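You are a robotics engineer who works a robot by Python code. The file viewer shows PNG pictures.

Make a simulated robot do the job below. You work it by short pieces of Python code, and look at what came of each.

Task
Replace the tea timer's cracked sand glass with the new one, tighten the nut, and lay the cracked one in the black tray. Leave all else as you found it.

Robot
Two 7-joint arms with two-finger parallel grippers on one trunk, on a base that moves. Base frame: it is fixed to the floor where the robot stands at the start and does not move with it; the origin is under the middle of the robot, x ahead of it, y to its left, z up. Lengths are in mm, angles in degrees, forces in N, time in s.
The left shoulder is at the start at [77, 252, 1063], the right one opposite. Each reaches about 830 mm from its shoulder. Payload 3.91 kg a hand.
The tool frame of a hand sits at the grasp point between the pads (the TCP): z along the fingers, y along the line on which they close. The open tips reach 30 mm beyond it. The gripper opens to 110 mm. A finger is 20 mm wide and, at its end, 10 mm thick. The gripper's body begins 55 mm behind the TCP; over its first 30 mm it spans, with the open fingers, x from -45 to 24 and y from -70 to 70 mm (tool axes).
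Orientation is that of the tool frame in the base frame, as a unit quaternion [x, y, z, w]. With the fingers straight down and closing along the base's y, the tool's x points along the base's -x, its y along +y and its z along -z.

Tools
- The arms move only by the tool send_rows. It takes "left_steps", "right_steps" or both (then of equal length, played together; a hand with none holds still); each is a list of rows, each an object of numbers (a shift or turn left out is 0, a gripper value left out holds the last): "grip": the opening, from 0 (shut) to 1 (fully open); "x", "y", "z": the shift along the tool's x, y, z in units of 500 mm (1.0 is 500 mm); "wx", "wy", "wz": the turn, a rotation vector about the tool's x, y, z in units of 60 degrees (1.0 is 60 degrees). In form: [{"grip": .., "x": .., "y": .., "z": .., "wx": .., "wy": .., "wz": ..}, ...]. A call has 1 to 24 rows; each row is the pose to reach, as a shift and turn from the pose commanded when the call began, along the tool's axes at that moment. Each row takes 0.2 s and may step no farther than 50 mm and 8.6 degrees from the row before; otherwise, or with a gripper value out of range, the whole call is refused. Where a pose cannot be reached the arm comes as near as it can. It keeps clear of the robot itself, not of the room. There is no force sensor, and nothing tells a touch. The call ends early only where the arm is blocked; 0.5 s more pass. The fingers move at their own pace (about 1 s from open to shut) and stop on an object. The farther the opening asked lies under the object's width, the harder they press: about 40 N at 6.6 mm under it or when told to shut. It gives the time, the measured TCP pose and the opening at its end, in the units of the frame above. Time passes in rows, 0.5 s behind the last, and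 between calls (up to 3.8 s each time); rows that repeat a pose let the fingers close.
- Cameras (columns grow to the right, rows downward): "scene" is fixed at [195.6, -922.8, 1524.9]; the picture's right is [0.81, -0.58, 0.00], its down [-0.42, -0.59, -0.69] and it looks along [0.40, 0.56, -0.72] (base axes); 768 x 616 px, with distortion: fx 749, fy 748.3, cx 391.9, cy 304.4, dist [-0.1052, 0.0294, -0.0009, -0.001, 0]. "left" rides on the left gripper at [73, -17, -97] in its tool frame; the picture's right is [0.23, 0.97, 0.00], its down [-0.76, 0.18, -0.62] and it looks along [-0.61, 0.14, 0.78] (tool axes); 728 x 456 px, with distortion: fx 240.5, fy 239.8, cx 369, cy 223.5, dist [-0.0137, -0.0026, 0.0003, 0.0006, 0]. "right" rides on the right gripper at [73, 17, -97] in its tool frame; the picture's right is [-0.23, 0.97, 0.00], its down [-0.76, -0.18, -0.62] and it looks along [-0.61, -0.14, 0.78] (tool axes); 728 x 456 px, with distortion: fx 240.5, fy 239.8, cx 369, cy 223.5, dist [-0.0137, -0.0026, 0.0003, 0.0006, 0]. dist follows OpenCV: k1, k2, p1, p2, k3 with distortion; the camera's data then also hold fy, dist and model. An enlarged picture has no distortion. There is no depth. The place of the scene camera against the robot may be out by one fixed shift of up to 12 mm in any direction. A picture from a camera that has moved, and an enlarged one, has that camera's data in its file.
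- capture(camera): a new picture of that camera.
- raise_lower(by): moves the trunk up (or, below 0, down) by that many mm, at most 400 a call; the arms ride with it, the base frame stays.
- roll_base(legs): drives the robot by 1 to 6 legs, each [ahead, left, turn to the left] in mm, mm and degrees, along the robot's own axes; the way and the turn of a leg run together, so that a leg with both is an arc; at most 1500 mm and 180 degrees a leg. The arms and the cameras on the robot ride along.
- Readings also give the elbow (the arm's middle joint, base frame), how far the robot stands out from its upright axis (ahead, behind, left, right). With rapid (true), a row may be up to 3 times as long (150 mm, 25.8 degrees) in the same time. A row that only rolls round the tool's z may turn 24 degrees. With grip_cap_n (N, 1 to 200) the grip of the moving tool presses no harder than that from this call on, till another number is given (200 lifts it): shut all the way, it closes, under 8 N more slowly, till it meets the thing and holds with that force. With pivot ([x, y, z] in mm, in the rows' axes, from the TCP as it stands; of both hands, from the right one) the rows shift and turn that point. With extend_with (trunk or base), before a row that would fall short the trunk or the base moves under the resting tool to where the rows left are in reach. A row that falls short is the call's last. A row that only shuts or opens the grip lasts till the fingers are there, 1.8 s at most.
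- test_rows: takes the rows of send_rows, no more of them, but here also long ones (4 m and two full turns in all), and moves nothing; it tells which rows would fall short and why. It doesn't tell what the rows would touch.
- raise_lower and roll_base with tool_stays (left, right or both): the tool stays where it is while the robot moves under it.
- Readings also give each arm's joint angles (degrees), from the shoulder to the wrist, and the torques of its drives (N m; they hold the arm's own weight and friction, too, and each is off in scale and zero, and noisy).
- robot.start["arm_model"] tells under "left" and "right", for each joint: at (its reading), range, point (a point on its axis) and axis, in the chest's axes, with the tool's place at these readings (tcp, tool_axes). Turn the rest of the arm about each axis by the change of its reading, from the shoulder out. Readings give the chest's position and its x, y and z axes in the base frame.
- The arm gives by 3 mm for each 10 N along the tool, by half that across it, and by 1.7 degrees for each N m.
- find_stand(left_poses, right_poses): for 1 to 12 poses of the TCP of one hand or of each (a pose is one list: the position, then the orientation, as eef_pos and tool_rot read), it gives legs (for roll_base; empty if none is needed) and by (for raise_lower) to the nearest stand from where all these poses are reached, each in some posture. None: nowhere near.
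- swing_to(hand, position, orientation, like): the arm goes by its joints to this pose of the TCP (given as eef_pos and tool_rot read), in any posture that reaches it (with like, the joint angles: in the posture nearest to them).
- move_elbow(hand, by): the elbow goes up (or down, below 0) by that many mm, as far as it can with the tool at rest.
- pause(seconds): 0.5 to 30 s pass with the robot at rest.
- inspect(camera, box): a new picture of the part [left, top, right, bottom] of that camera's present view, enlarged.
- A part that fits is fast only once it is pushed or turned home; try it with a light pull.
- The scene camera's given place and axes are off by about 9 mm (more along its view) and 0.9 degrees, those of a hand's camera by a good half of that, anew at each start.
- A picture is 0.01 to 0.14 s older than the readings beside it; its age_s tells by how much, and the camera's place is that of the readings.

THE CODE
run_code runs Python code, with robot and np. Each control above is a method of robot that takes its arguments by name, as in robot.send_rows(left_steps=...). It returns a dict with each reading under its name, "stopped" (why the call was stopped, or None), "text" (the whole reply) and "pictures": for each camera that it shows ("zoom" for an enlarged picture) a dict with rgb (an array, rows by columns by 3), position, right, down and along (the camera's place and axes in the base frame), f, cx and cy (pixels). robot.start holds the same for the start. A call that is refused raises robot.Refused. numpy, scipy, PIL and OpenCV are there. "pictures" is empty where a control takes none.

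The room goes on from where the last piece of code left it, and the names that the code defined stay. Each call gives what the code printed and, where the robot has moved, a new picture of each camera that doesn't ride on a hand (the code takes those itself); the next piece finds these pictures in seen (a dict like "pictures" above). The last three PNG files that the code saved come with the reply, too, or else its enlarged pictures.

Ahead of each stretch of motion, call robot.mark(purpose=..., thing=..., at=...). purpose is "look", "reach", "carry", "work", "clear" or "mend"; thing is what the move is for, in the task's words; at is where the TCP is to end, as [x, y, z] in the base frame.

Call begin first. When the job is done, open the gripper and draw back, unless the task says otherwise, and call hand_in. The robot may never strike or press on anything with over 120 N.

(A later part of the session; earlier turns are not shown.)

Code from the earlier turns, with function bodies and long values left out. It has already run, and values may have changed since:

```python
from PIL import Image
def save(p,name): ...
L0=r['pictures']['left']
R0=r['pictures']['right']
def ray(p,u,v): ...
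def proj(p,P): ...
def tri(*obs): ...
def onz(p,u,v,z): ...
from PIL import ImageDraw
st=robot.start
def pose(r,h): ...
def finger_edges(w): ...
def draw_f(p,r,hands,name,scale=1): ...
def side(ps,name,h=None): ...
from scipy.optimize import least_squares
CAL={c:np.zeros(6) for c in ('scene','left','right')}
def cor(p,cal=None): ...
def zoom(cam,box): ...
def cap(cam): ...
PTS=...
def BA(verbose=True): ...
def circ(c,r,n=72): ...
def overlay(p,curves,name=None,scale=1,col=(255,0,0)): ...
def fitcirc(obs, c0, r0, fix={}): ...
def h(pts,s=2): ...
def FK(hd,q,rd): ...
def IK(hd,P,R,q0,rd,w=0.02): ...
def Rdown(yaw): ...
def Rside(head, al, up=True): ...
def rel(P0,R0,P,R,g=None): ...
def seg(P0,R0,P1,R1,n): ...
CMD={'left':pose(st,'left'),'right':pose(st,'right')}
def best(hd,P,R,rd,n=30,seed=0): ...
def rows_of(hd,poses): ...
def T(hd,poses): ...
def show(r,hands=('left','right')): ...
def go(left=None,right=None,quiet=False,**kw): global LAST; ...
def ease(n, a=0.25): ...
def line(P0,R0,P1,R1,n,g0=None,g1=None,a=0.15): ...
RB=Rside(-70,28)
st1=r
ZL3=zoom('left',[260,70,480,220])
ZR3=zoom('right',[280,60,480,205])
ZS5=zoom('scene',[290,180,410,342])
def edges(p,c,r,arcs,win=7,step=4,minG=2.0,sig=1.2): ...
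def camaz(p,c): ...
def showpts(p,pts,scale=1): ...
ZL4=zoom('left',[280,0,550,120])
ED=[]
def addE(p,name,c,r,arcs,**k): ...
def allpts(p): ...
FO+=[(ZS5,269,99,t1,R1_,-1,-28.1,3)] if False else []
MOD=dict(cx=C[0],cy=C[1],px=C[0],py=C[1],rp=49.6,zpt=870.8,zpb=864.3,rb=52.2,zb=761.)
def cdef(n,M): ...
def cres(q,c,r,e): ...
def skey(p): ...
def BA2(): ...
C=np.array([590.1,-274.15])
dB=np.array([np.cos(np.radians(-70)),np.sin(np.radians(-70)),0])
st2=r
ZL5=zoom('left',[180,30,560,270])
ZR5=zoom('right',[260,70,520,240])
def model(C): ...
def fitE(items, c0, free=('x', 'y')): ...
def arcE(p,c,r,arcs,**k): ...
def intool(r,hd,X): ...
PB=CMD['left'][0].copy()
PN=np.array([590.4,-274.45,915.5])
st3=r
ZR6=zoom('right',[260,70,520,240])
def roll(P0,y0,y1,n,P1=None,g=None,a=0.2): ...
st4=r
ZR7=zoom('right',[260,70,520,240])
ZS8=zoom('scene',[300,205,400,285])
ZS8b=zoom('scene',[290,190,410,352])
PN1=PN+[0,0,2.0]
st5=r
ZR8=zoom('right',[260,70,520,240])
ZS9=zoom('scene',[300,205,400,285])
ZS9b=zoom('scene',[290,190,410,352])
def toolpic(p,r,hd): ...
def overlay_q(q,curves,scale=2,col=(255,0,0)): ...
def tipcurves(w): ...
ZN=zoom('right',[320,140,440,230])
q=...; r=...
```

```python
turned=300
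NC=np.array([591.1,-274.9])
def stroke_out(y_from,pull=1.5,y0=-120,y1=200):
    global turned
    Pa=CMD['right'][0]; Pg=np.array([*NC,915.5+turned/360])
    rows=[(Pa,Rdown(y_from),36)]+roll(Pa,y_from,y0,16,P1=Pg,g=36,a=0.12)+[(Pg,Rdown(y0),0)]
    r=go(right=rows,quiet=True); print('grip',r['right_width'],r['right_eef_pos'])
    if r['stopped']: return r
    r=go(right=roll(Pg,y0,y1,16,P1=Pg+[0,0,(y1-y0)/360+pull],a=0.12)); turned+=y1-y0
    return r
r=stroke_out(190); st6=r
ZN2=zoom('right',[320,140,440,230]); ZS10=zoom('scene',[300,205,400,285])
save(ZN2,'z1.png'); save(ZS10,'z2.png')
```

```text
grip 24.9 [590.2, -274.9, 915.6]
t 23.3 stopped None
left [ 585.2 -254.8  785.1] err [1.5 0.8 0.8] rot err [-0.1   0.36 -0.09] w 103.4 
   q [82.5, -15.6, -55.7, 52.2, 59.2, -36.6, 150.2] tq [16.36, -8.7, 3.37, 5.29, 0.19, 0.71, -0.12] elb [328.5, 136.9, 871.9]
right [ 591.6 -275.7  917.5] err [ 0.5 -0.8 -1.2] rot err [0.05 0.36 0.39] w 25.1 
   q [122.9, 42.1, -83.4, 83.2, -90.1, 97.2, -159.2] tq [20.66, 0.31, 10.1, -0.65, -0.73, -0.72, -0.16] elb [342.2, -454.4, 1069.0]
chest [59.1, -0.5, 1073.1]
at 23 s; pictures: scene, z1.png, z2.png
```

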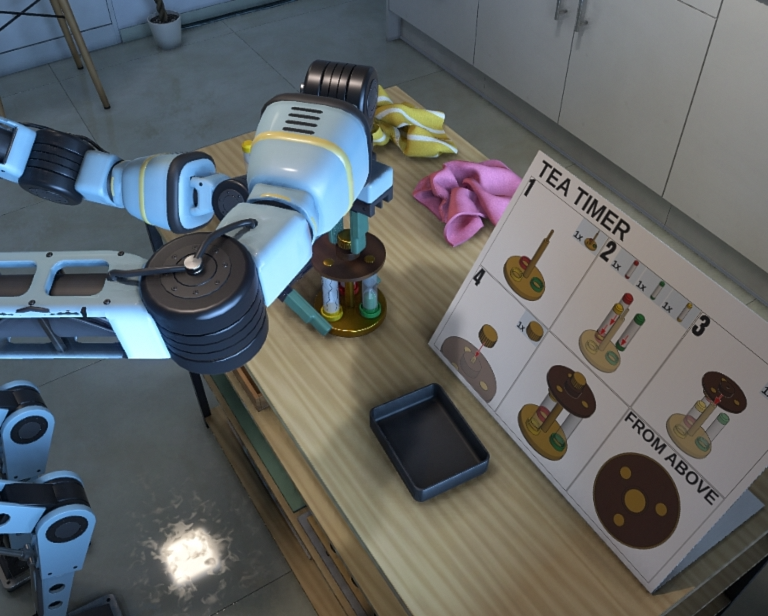

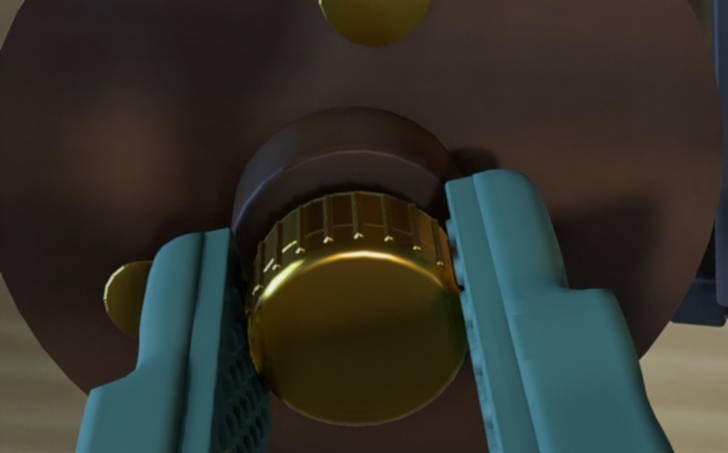

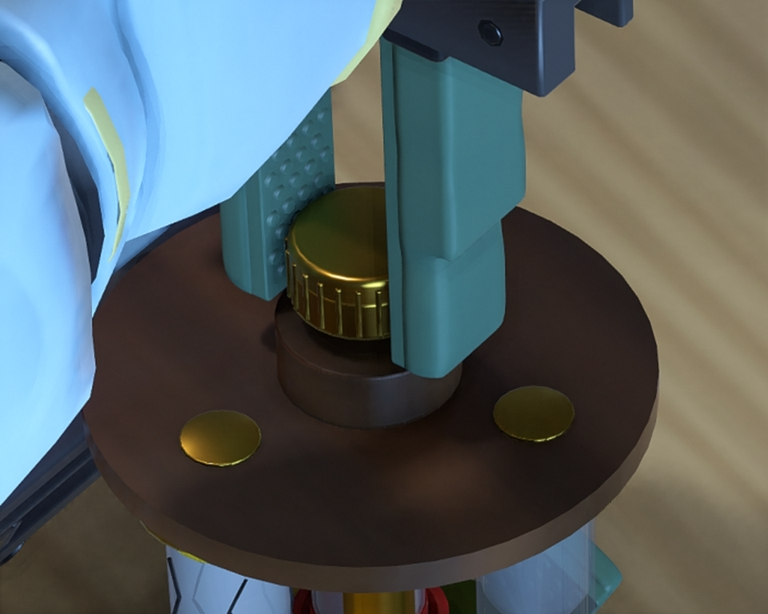

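```python
NC=np.array([590.7,-274.75])
r=stroke_out(200); st7=r
ZN3=zoom('right',[320,140,440,230]); ZS11=zoom('scene',[300,205,400,285])
save(ZN3,'z1.png'); save(ZS11,'z2.png')
```

```text
grip 25.1 [590.9, -274.7, 917.1]
t 31.4 stopped None
left [ 585.1 -254.8  784.9] err [1.4 0.8 0.6] rot err [ 0.19  0.16 -0.02] w 103.4 
   q [82.5, -15.6, -55.8, 52.2, 58.9, -36.6, 150.3] tq [17.02, -8.52, 3.34, 6.33, 0.45, 0.93, -0.15] elb [327.4, 136.7, 872.9]
right [ 591.7 -275.1  918.1] err [ 1.  -0.4 -1.5] rot err [0.09 0.13 0.28] w 25.0 
   q [122.7, 42.2, -83.0, 83.5, -90.2, 97.4, -159.1] tq [20.26, 1.39, 9.42, -0.83, -0.46, -0.33, -0.17] elb [341.0, -455.4, 1068.8]
chest [59.5, -0.7, 1073.6]
at 31 s; pictures: scene, z1.png, z2.png
```

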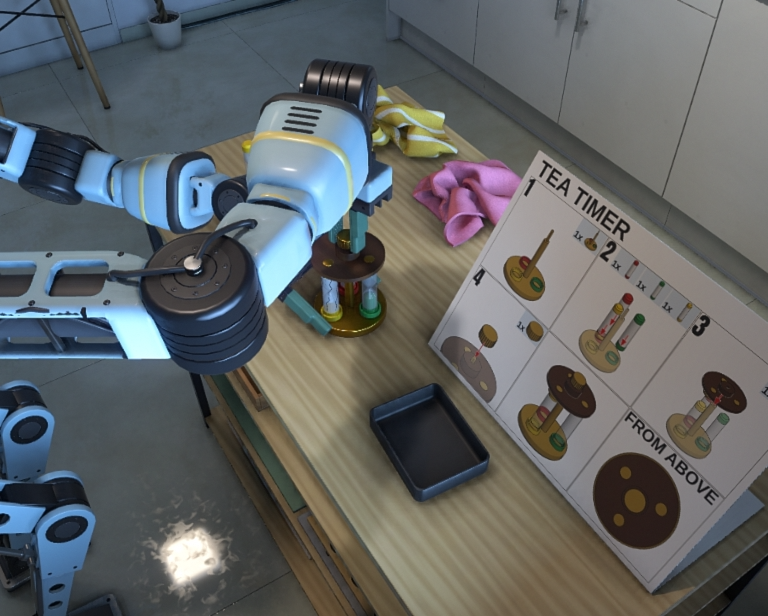

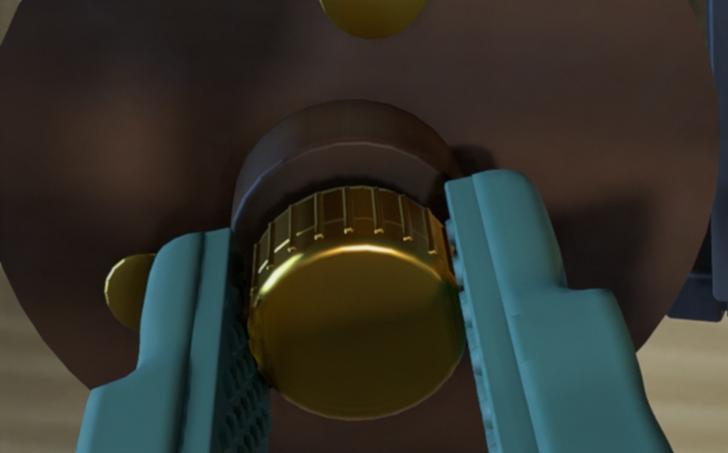

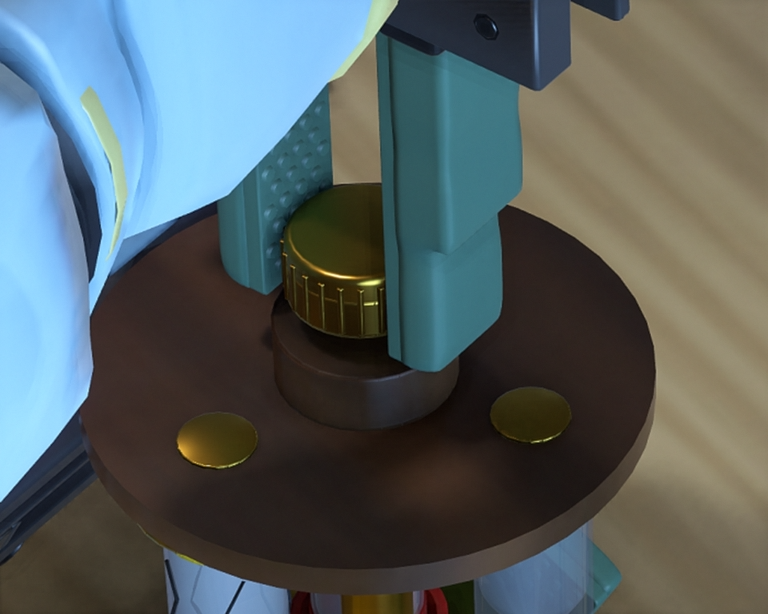

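```python
r=stroke_out(200); st8=r
ZN4=zoom('right',[320,140,440,230]); ZS12=zoom('scene',[300,205,400,285])
save(ZN4,'z1.png'); save(ZS12,'z2.png')
```

```text
grip 24.7 [591.5, -274.4, 917.1]
t 39.5 stopped None
left [ 585.2 -254.8  784.8] err [1.5 0.8 0.5] rot err [ 0.02  0.09 -0.1 ] w 103.4 
   q [82.6, -15.5, -55.8, 52.8, 58.6, -36.7, 150.8] tq [16.7, -7.64, 3.55, 6.49, 0.07, 1.01, 0.0] elb [328.0, 139.1, 873.4]
right [ 591.8 -273.9  917.8] err [ 1.1  0.9 -2.7] rot err [ 0.13 -0.09  0.15] w 24.7 
   q [123.4, 42.3, -83.4, 83.8, -90.0, 97.2, -158.6] tq [21.27, 0.99, 10.26, 0.21, -0.09, -0.12, -0.19] elb [344.5, -453.4, 1070.4]
chest [60.3, -0.3, 1071.5]
at 39 s; pictures: scene, z1.png, z2.png
```

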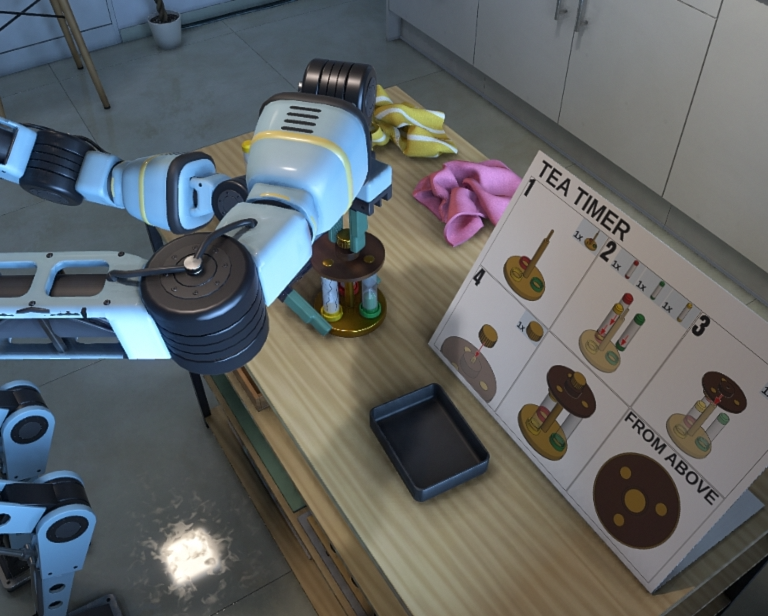

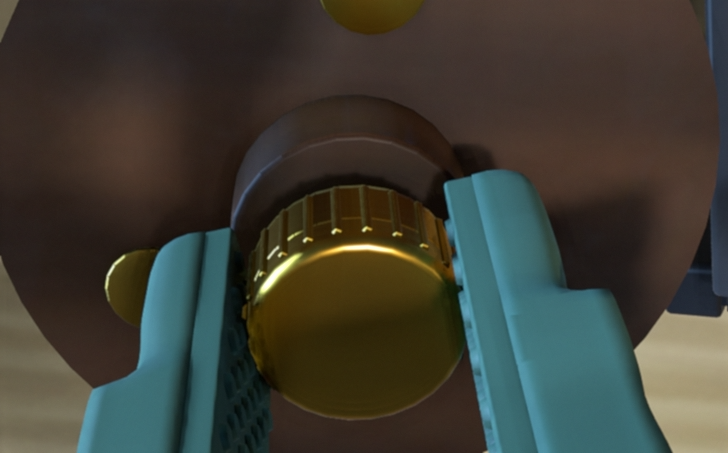

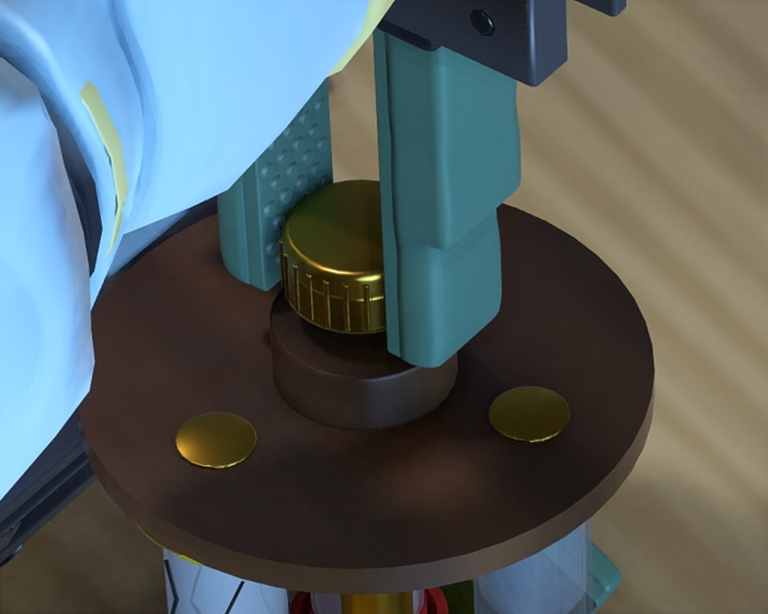

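```python
r=stroke_out(200); st9=r
ZN5=zoom('right',[320,140,440,230]); ZS13=zoom('scene',[300,205,400,285])
save(ZN5,'z1.png'); save(ZS13,'z2.png')
```

```text
grip 24.7 [591.2, -274.9, 919.6]
t 47.6 stopped None
left [ 585.1 -254.7  784.8] err [1.4 0.9 0.5] rot err [ 0.02  0.09 -0.1 ] w 103.4 
   q [82.5, -15.6, -55.8, 52.4, 58.9, -36.5, 150.3] tq [16.95, -8.39, 3.4, 6.27, 0.02, 0.89, 0.28] elb [326.6, 140.4, 875.6]
right [ 590.4 -275.   920.9] err [-0.3 -0.2 -0.5] rot err [ 0.02 -0.11  0.39] w 24.9 
   q [123.5, 42.3, -83.6, 83.7, -89.9, 97.2, -158.9] tq [20.09, 1.49, 8.68, -0.34, -0.63, -0.41, -0.18] elb [344.4, -454.3, 1069.5]
chest [60.0, -0.9, 1075.0]
at 48 s; pictures: scene, z1.png, z2.png
```

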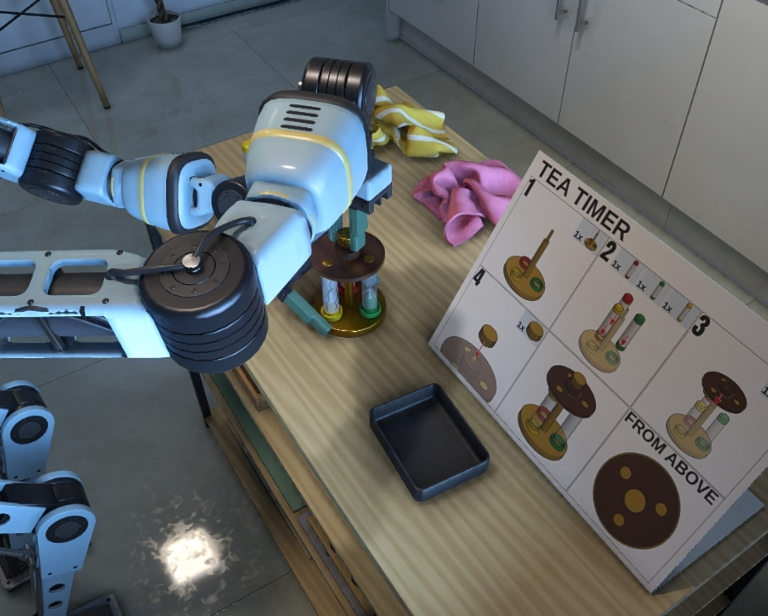

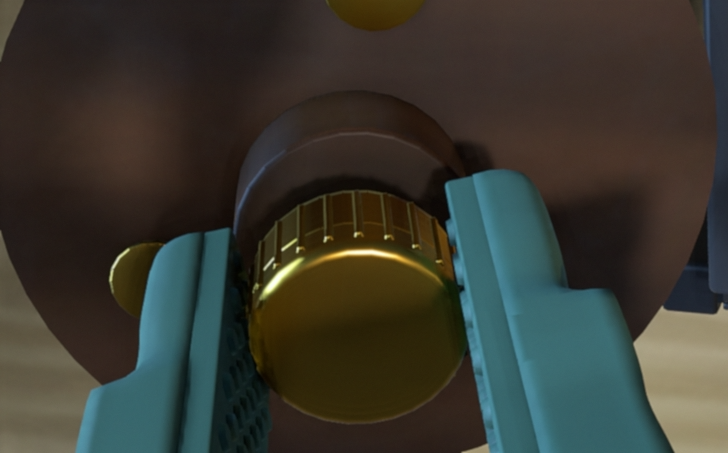

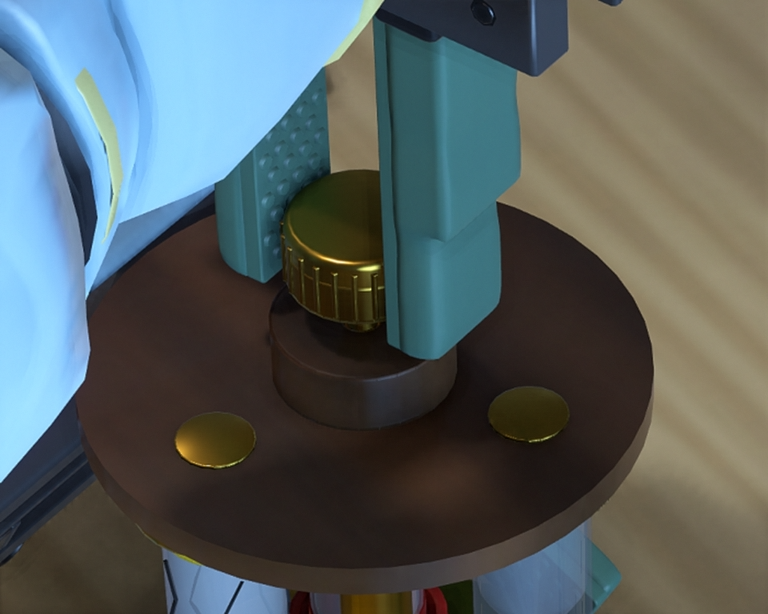

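```python
from scipy.interpolate import PchipInterpolator
def path(P0,way,n,a=0.15):
    # smooth path through waypoints, sampled by arc length
    W=np.array([P0]+list(way),float); s=np.r_[0,np.cumsum(np.linalg.norm(np.diff(W,axis=0),axis=1))]
    f=PchipInterpolator(s,W); return [f(x*s[-1]) for x in np.clip(ease(n,a),0,1)]
PNfree=CMD['right'][0].copy(); print(PNfree)
NS=np.array([500,-398,790.0]); R200=Rdown(200)
up=[PNfree+[0,0,z] for z in (3,9,16)]
mid=path(up[-1],[PNfree+[-15,-20,24],[530,-357,935],[503,-394,880],[500,-398,812]],10,a=0.1)
dn=[NS+[0,0,z] for z in (10,4,1.2,0)]
Rp=[(p,R200) for p in up+mid+dn]
CL=np.array([591.2,-274.0])
PH=np.array([*CL,881.8])+6.5*dB-30*RB[:,2]
lp=path(PB,[PB-6*dB+[0,0,25],PB-9*dB+[0,0,90],PH-5*dB+[0,0,8],PH],9,a=0.2)
Lp=[(PB,RB)]*5+[(PB,RB,110)]*3+[(p,RB,g) for p,g in zip(lp,[110]*7+[90,62])]
print(len(Lp),len(Rp))
T('left',Lp); T('right',Rp)
robot.mark(purpose='carry',thing='nut (to the table)',at=list(NS))
r=go(Lp,Rp); st10=r
ZS14=zoom('scene',[290,190,410,352]); L2=cap('left'); R2=cap('right')
save(ZS14,'z1.png'); save(L2,'l.png'); save(R2,'r.png')
```

```text
[ 590.7  -274.75  921.39]
17 17
every row is in reach
every row is in reach
t 51.4 stopped None
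left [ 585.2 -253.8  895.8] err [ 0.8  1.4 -0.1] rot err [ 0.06  0.05 -0.18] w 62.5 
   q [90.0, -14.3, -53.3, 63.3, 53.7, -47.9, 164.6] tq [17.03, -7.02, 3.99, 5.84, 0.21, 0.97, 0.0] elb [353.5, 147.6, 911.6]
right [ 502.  -397.9  791.9] err [2.  0.1 1.9] rot err [0.21 0.15 0.04] w 24.9 
   q [109.4, 66.3, -87.6, 100.1, -96.4, 81.7, -166.0] tq [12.15, 2.82, 7.45, 0.09, -0.45, -0.52, -0.17] elb [233.9, -544.2, 1027.9]
chest [59.3, -0.8, 1074.7]
at 51 s; pictures: scene, z1.png, l.png, r.png
```

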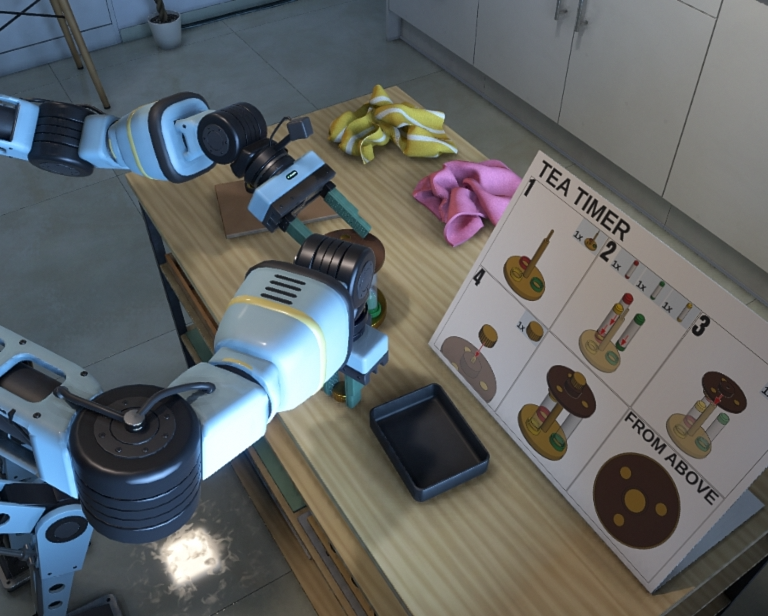

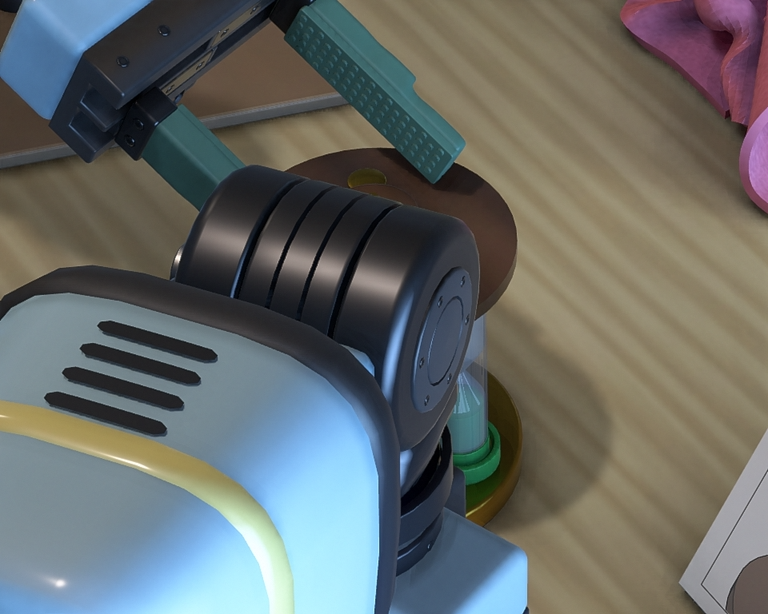

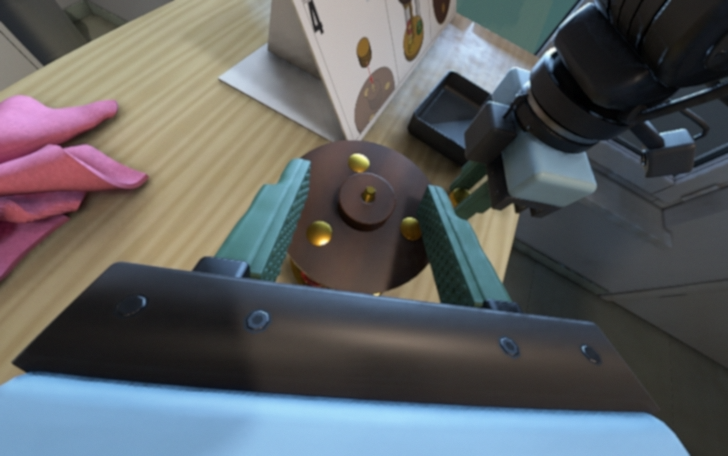

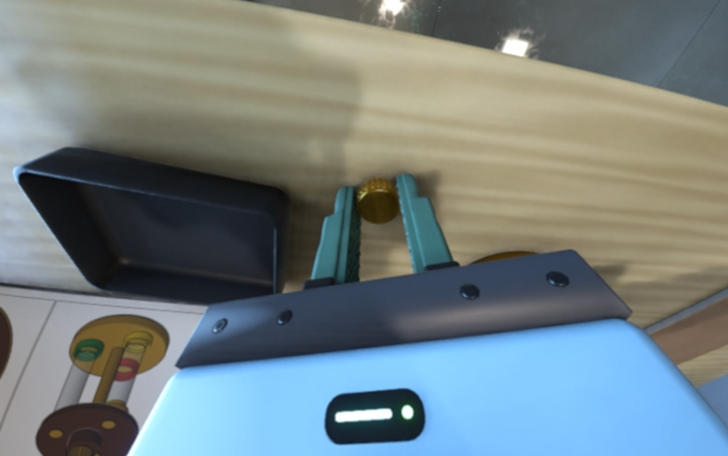

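```python
ZL6=zoom('left',[250,125,490,300]); ZS15=zoom('scene',[300,360,400,440]); ZN6=zoom('right',[320,140,440,230])
def model2(C):
    return [circ([*C,870.5],49.8,200),circ([*C,870.5],16),circ([*C,882],16),circ([*C,890],3,20)]
overlay(ZL6,model2(CL),'z1.png',2); 
t,R=pose(st10,'right'); overlay(ZS15,[circ([t[0],t[1],759],13)],'z2.png'); save(ZN6,'z3.png')
```

```text
at 51 s; pictures: z1.png, z2.png, z3.png
```

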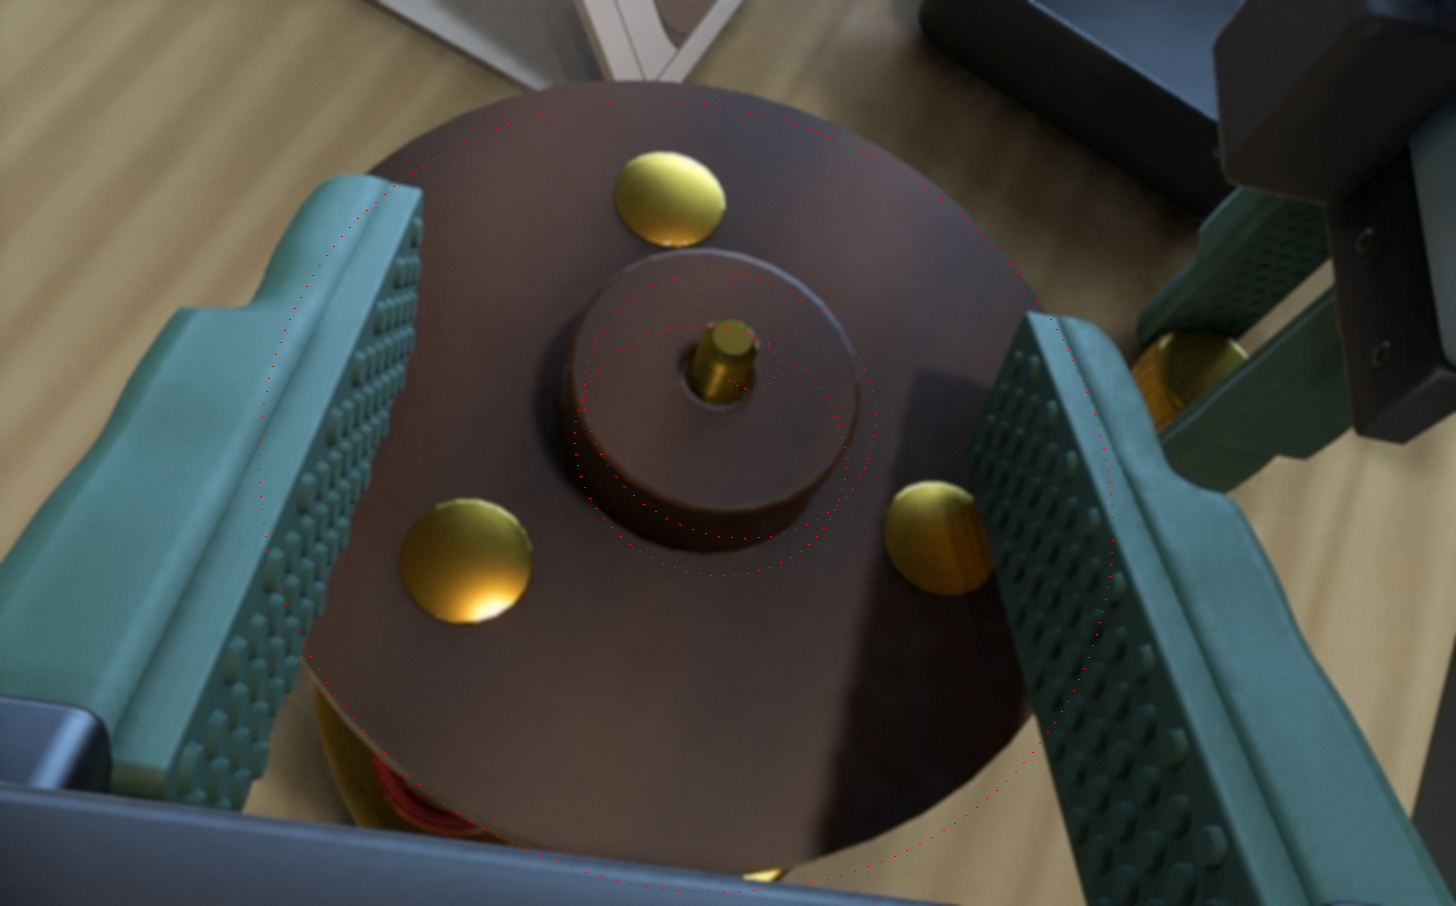

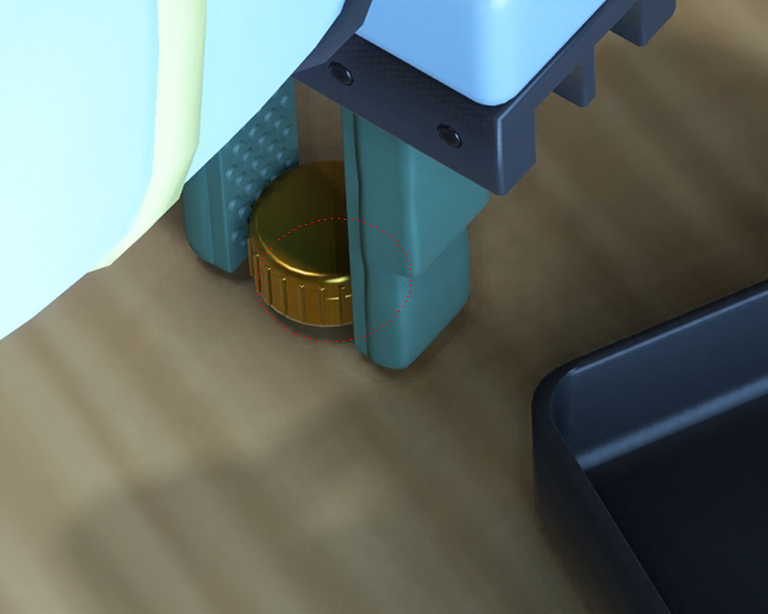

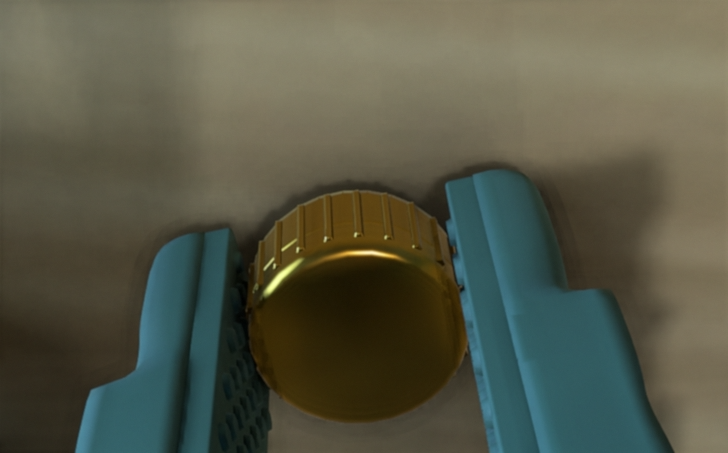

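```python
c0=onz(cor(ZL6),*h([(714,380)])[0],882); print(c0,intool(st10,'left',c0))
e1=arcE(ZL6,[c0[0],c0[1],870.5],49.8,[(125,215),(-20,40)],win=8); e2=arcE(ZL6,[c0[0],c0[1],882],15.8,[(0,360)],win=4,step=10)
for fr in ('xy','xyz'):
    c,m=fitE([(ZL6,e1,0,49.8),(ZL6,e2,11.5,15.8)],[c0[0],c0[1],870.5],fr); print(c,m,intool(st10,'left',c),intool(st10,'left',c+[0,0,11.5]))
print([onz(cor(ZL6),*uv,870.8) for uv in h([(670,199),(466,561),(946,538)])])
q=toolpic(ZL6,st10,'left'); im=overlay_q(q,tipcurves(62.5)); 
im=np.array(im); Image.fromarray(im).save('z1.png')
Image.fromarray(showpts(ZL6,np.concatenate([e1,e2]))).save('z2.png')
# plate rim in the scene view
e=edges(ZS14,[*CL,870.5],49.8,[(0,110)],win=7); e_=edges(ZS14,[*CL,864.6],49.8,[(-65,-30)],win=7)
print(fitE([(ZS14,e,0,49.8),(ZS14,e_,-5.9,49.8)],[*CL,870.5]))
e=edges(ZS5,[*C,870.5],49.8,[(0,110)],win=7); e_=edges(ZS5,[*C,864.6],49.8,[(-65,-30)],win=7)
print(fitE([(ZS5,e,0,49.8),(ZS5,e_,-5.9,49.8)],[*CL,870.5]))
```

```text
[ 594.  -275.1  882. ] [-1.34 -1.06 26.81]
[ 593.86 -275.45  870.5 ] 1.94 [-11.35  -0.81  32.47] [-1.21 -0.81 27.06]
[ 594.1  -274.25  872.5 ] 1.26 [-10.08  -1.45  30.61] [ 0.06 -1.44 25.19]
[array([ 610.8, -302. ,  870.8]), array([ 608.3, -247.6,  870.8]), array([ 562. , -277.4,  870.8])]
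(array([ 591.76, -273.49,  870.5 ]), np.float64(0.2))
(array([ 590.17, -273.98,  870.5 ]), np.float64(0.15))
at 51 s; pictures: z1.png, z2.png
```

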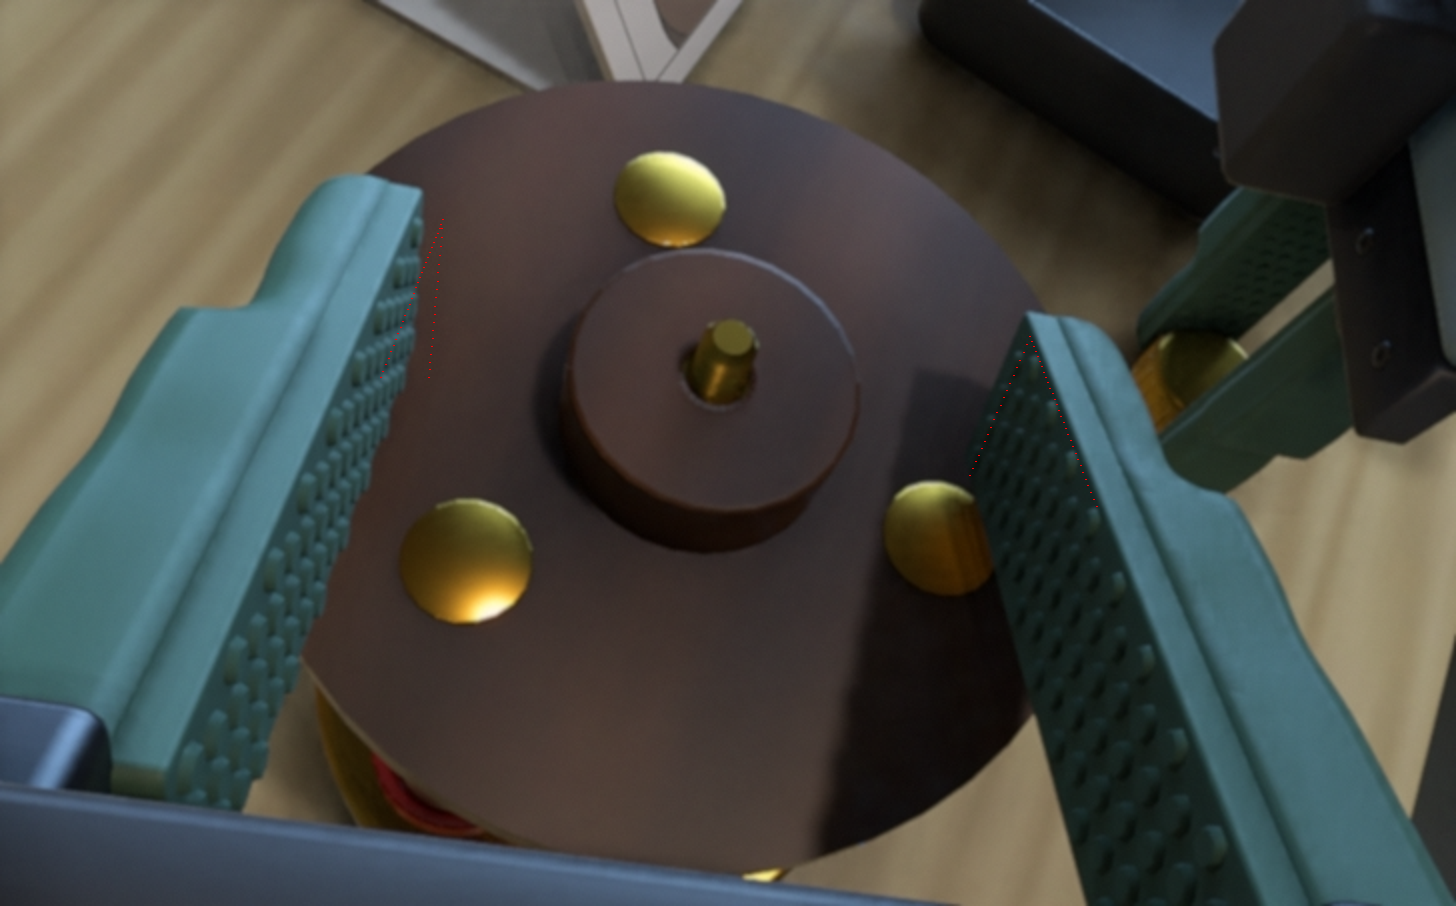

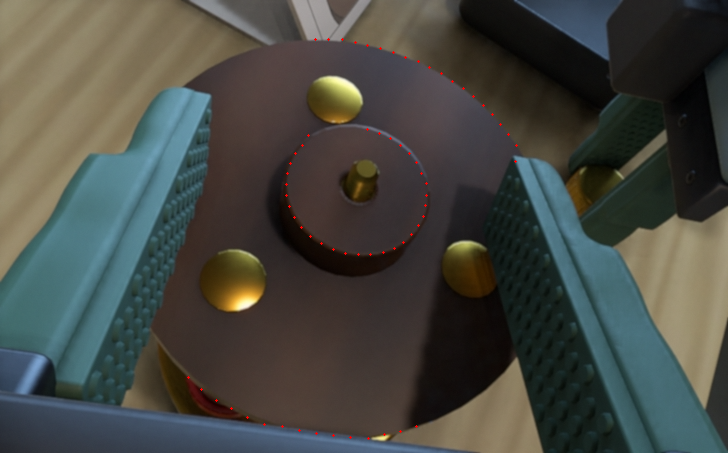

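```python
def nominal(hd):
    s=-1 if hd=='left' else 1
    pos=np.array([73,17*s,-97.]); al=-pos/np.linalg.norm(pos); al=np.array([-0.6069,-0.1414*s,0.7821])
    rt=np.array([-0.2270*s,0.9739,0]); al/=np.linalg.norm(al); rt-=al*(rt@al); rt/=np.linalg.norm(rt); return pos,rt,np.cross(al,rt),al
for hd,p in (('left',L0),('right',R0)):
    t,R=pose(st,hd); print(hd,R.T@(p['position']-t),[ (R.T@p[k]).round(4).tolist() for k in ('right','down','along')],nominal(hd))
rr=robot.inspect(camera='left',box=[250,125,490,300]); print(rr.keys()); print(rr['text'][:600]); print({k:v for k,v in rr['pictures']['zoom'].items() if k!='rgb'})
t,R=pose(st10,'left'); print(R.T@(ZL6['position']-t),[(R.T@ZL6[k]).round(4).tolist() for k in ('right','down','along')])
print(R.T@(L2['position']-t))
```

```text
left [ 71.23 -16.26 -96.1 ] [[0.2282, 0.9737, 0.0002], [-0.7612, 0.1785, -0.6236], [-0.6072, 0.1421, 0.7817]] (array([ 73., -17., -97.]), array([0.23, 0.97, 0.  ]), array([-0.76,  0.18, -0.62]), array([-0.61,  0.14,  0.78]))
right [ 71.9   17.69 -96.86] [[-0.2271, 0.9739, 0.0013], [-0.7613, -0.1767, -0.6238], [-0.6073, -0.1427, 0.7816]] (array([ 73.,  17., -97.]), array([-0.23,  0.97, -0.  ]), array([-0.76, -0.18, -0.62]), array([-0.61, -0.14,  0.78]))
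dict_keys(['stopped', 'text', '2.57 times; it has an f, cx and cy of its own', 'pictures'])
2.57 times; it has an f, cx and cy of its own
{'position': array([ 585.3, -200. , 1007.2]), 'right': array([-0.88, -0.43,  0.2 ]), 'down': array([-0.48,  0.79, -0.38]), 'along': array([ 0.  , -0.43, -0.9 ]), 'f': 617.4, 'cx': 361.7, 'cy': 255.4, 'age_s': 0.035}
[ 74.49 -18.29 -97.06] [[0.2279, 0.9736, -0.0001], [-0.7615, 0.1781, -0.6232], [-0.6068, 0.1422, 0.7821]]
[ 74.49 -18.29 -97.06]
at 51 s; pictures: 105_zoom.png
```

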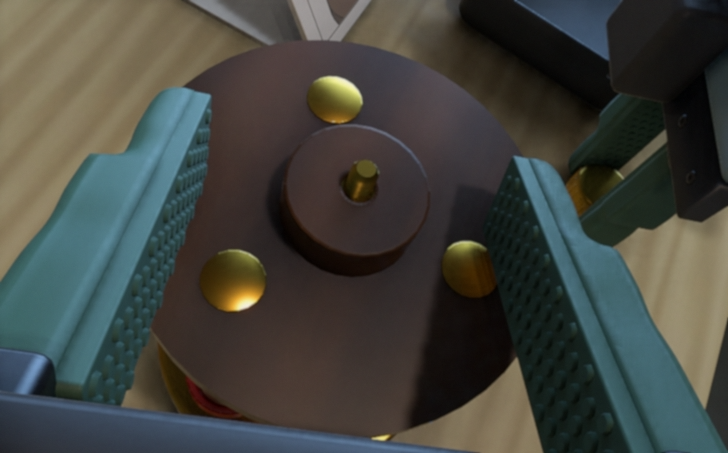

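```python
HE0={}
for hd,p in (('left',L0),('right',R0)):
    t,R=pose(st,hd); HE0[hd]=dict(position=R.T@(p['position']-t),**{k:R.T@p[k] for k in ('right','down','along')})
NOM={'left':np.array([72.9,-17.1,-96.8]),'right':np.array([72.9,17.1,-96.8])}
def tq(p):
    q=dict(p); q.update(HE0[p['cam']]); return cor(q)
def bq(p,P,R):
    q=tq(p); q['position']=P+R@q['position']
    for k in ('right','down','along'): q[k]=R@q[k]
    return q
def estpose(p,r):
    t,R=pose(r,p['cam']); return (t+(p.get('pos_raw',p['position'])-R@NOM[p['cam']]))/2,R
def fix(p,r):
    t,R=estpose(p,r); p.setdefault('pos_raw',p['position'].copy()); p['position']=t+R@HE0[p['cam']]['position']; return p
for p in (ZL3,ZL4,ZR3): fix(p,st1)
for p in (ZL5,ZR5): fix(p,st2)
fix(ZL6,st10)
import inspect as _i
ED+= [(ZR5,'pt',arcE(ZR5,[*C,870.5],49.8,[(70,105),(160,205)],win=7))]
PTS['studY']+=[(ZR5,*h([(843,397)])[0],1.5)]; PTS['studG']+=[(ZR5,*h([(444,438)])[0],1.5)]
def BA2(snp=0.6):
    names=list(PTS); mk=list(MOD)
    sts=sorted({skey(o[0]) for n in names for o in PTS[n] if o[0]['cam']!='scene'}|{skey(e[0]) for e in ED if e[0]['cam']!='scene'})
    X0=[tri(*[(cor(o[0]),o[1],o[2]) for o in PTS[n] if o[3]<100])[0] for n in names]
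    i0=21; i1=i0+len(mk); i2=i1+6*len(sts)
    def res(x):
        cal={'scene':x[0:6],'left':x[6:12],'right':x[12:18]}; hw,tz,dy=x[18:21]; M=dict(zip(mk,x[i0:i1])); sn=x[i1:i2].reshape(-1,6)
        out=[x[0:3]/12,x[3:6]/0.6,x[6:9]/6,x[9:12]/0.35,x[12:15]/6,x[15:18]/0.35,[(hw-10)/1,(tz-30)/0.5,dy/0.7,(M['rb']-52)/.2,(M['rp']-50)/.3],(sn/[snp,snp,snp,.12,.12,.12]).ravel()]
        cache={}
        def cc(p):
            if id(p) not in cache:
                cache[id(p)]=cor(p,cal) if p['cam']=='scene' else cor(p,{p['cam']:cal[p['cam']]+sn[sts.index(skey(p))]})
            return cache[id(p)]
        for p,u,v,t,R,sx,y,s in FO:
            out.append((proj(cor(p,cal),t+R@np.array([sx*hw,y+np.sign(y)*dy,tz]))[0]-[u,v])/s)
        for i,n in enumerate(names):
            for p,u,v,s in PTS[n]: out.append((proj(cc(p),x[i2+3*i:i2+3+3*i])[0]-[u,v])/s)
        for p,n,e in ED:
            if len(e): out.append(cres(cc(p),*cdef(n,M),e)/2.5)
        return np.concatenate(out)
    x0=np.concatenate([CAL['scene'],CAL['left'],CAL['right'],[9.6,30,0.5],[MOD[k] for k in mk],np.zeros(6*len(sts)),np.ravel(X0)])
    s=least_squares(res,x0,loss='soft_l1',f_scale=1.0,max_nfev=30); x=s.x
    CAL.update({'scene':x[0:6],'left':x[6:12],'right':x[12:18]}); MOD.update(zip(mk,x[i0:i1]))
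    sd=np.sqrt(np.diag(np.linalg.inv(s.jac.T@s.jac)))
    for i,c in enumerate(CAL): print(c,CAL[c],sd[6*i:6*i+6])
    print(x[18:21]); print({k:(float(round(MOD[k],2)),float(round(sd[i0+i],2))) for i,k in enumerate(mk)})
    for k,v in zip(sts,x[i1:i2].reshape(-1,6)): print(k[0],v)
    print('rms',np.sqrt(np.mean(s.fun**2)))
    P={n:x[i2+3*i:i2+3+3*i] for i,n in enumerate(names)}
    for i,n in enumerate(names): print(n,P[n],sd[i2+3*i:i2+3+3*i])
    return P
P=BA2()
zpt=MOD['zpt']
e=edges(ZS14,[*CL,zpt],50,[(0,110)],win=9); e_=edges(ZS14,[*CL,zpt-6],50,[(-65,-30)],win=9)
print('scene now',fitE([(ZS14,e,0,50),(ZS14,e_,-6,50)],[*CL,zpt]))
c0=onz(cor(ZL6),*h([(714,380)])[0],zpt+11.5); te,Re=estpose(ZL6,st10); print(c0,Re.T@(c0-te),te,CMD['left'][0])
e1=arcE(ZL6,[c0[0],c0[1],zpt],50,[(125,215),(-20,40)],win=8); e2=arcE(ZL6,[c0[0],c0[1],zpt+11.5],15.8,[(0,360)],win=4,step=10)
for fr in ('xy','xyz'):
    c,m=fitE([(ZL6,e1,0,50),(ZL6,e2,11.5,15.8)],[c0[0],c0[1],zpt],fr); print(c,m,Re.T@(c-te),Re.T@(c+[0,0,11.5]-te))
overlay_q(tq(ZL6),tipcurves(62.5)).save('z1.png')
```

```text
scene [ 12.87 -20.2    3.22   0.35  -0.54  -0.86] [1.93 2.57 2.45 0.16 0.12 0.09]
left [ 0.42 -2.16 10.21  0.03 -0.03  0.64] [0.46 0.5  0.76 0.17 0.15 0.12]
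right [-6.72 -2.02 -6.51  0.26  0.12  0.2 ] [0.5  0.58 0.85 0.17 0.15 0.12]
[ 9.67 30.1   0.94]
{'cx': (589.37, 0.48), 'cy': (-274.79, 0.49), 'px': (589.47, 0.41), 'py': (-274.74, 0.42), 'rp': (50.05, 0.16), 'zpt': (870.06, 0.67), 'zpb': (864.18, 0.66), 'rb': (51.65, 0.29), 'zb': (758.95, 0.9)}
left [0.38 0.02 0.17 0.02 0.11 0.05]
left [ 0.04 -0.13 -0.2  -0.01 -0.05  0.02]
right [-0.1  -0.02  0.01 -0.   -0.01 -0.03]
right [-0.11 -0.13  0.13  0.02 -0.01 -0.01]
right [-0.06  0.32 -0.3  -0.02  0.01  0.01]
rms 0.4389069970255551
nut [ 589.83 -274.92  898.5 ] [0.55 0.56 0.8 ]
studY [ 558.56 -276.29  870.4 ] [0.42 0.47 0.68]
newtop [608.83  55.17 856.02] [1.14 1.29 1.55]
mat1 [695.67 -85.2  763.18] [1.36 1.08 1.61]
mat2 [737.31  46.35 763.87] [1.81 1.6  2.01]
mat3 [515.1  -28.04 762.27] [1.16 1.01 1.94]
tab [442.9  239.08 754.53] [1.48 4.3  4.33]
card1 [ 646.39 -400.53  768.68] [1.74 1.4  2.41]
card2 [ 641.77 -534.09  769.87] [1.48 1.05 2.1 ]
card3 [ 649.87 -500.62  781.55] [0.92 0.85 1.06]
card4 [ 660.89 -467.83  798.81] [1.   0.9  1.09]
studR [ 603.96 -247.29  869.96] [0.55 0.57 0.73]
studG [ 606.57 -301.08  870.21] [0.49 0.53 0.8 ]
cardc [ 642.89 -391.68  764.07] [0.96 0.92 1.49]
scene now (array([ 591.15, -274.22,  870.06]), np.float64(0.14))
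[ 592.5 -274.1  881.6] [-3.17  0.6  25.85] [ 585.85 -253.84  896.56] [ 584.36 -255.22  895.88]
[ 592.58 -274.48  870.06] 1.1 [-13.17   0.65  31.62] [-3.03  0.66 26.21]
[ 592.79 -273.83  871.13] 0.79 [-12.49   0.24  30.64] [-2.34  0.24 25.22]
at 51 s; pictures: z1.png
```

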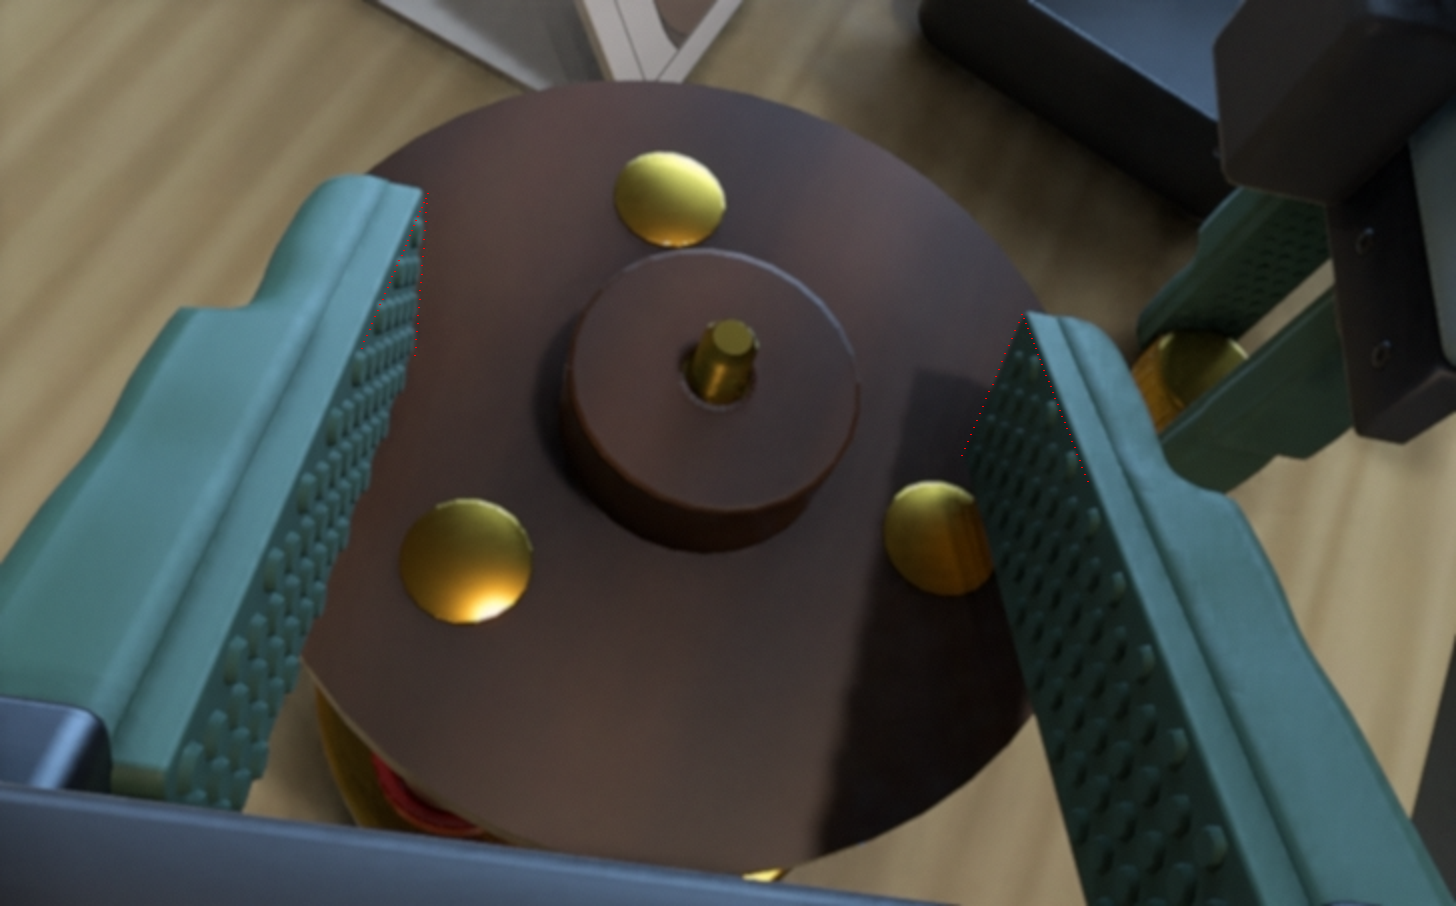

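```python
PH=CMD['left'][0]+1.0*dB+[0,0,-0.8]+0.4*RB[:,1]
RG=Rside(20,30,False)
Lp=[(PH,RB,44),(PH,RB,0)]
Rp=[(NS+[0,0,0.8],R200,24),(NS+[0,0,0.8],R200,42)]
robot.mark(purpose='reach',thing='top plate (left hand); the right lets go of the nut',at=list(PH))
r=go(Lp,Rp); st11=r
ZL7=zoom('left',[250,125,490,300]); ZN7=zoom('right',[320,140,440,230])
save(ZL7,'z1.png'); save(ZN7,'z2.png')
```

```text
t 52.4 stopped None
left [ 586.3 -255.2  897. ] err [2.  1.1 1.9] rot err [-0.05  0.06 -0.28] w 30.3 
   q [90.0, -14.5, -53.3, 63.1, 53.6, -47.8, 164.4] tq [17.25, -6.98, 4.21, 5.75, 0.31, 0.94, -0.01] elb [354.1, 145.7, 908.2]
right [ 501.8 -398.1  790.5] err [ 1.8 -0.1 -0.3] rot err [0.23 0.04 0.04] w 41.7 
   q [109.2, 66.2, -87.7, 99.9, -96.6, 81.5, -166.0] tq [13.56, 3.57, 8.35, 0.74, 0.0, -0.11, -0.15] elb [236.5, -542.7, 1028.5]
chest [59.7, -1.0, 1074.6]
at 52 s; pictures: scene, z1.png, z2.png
```

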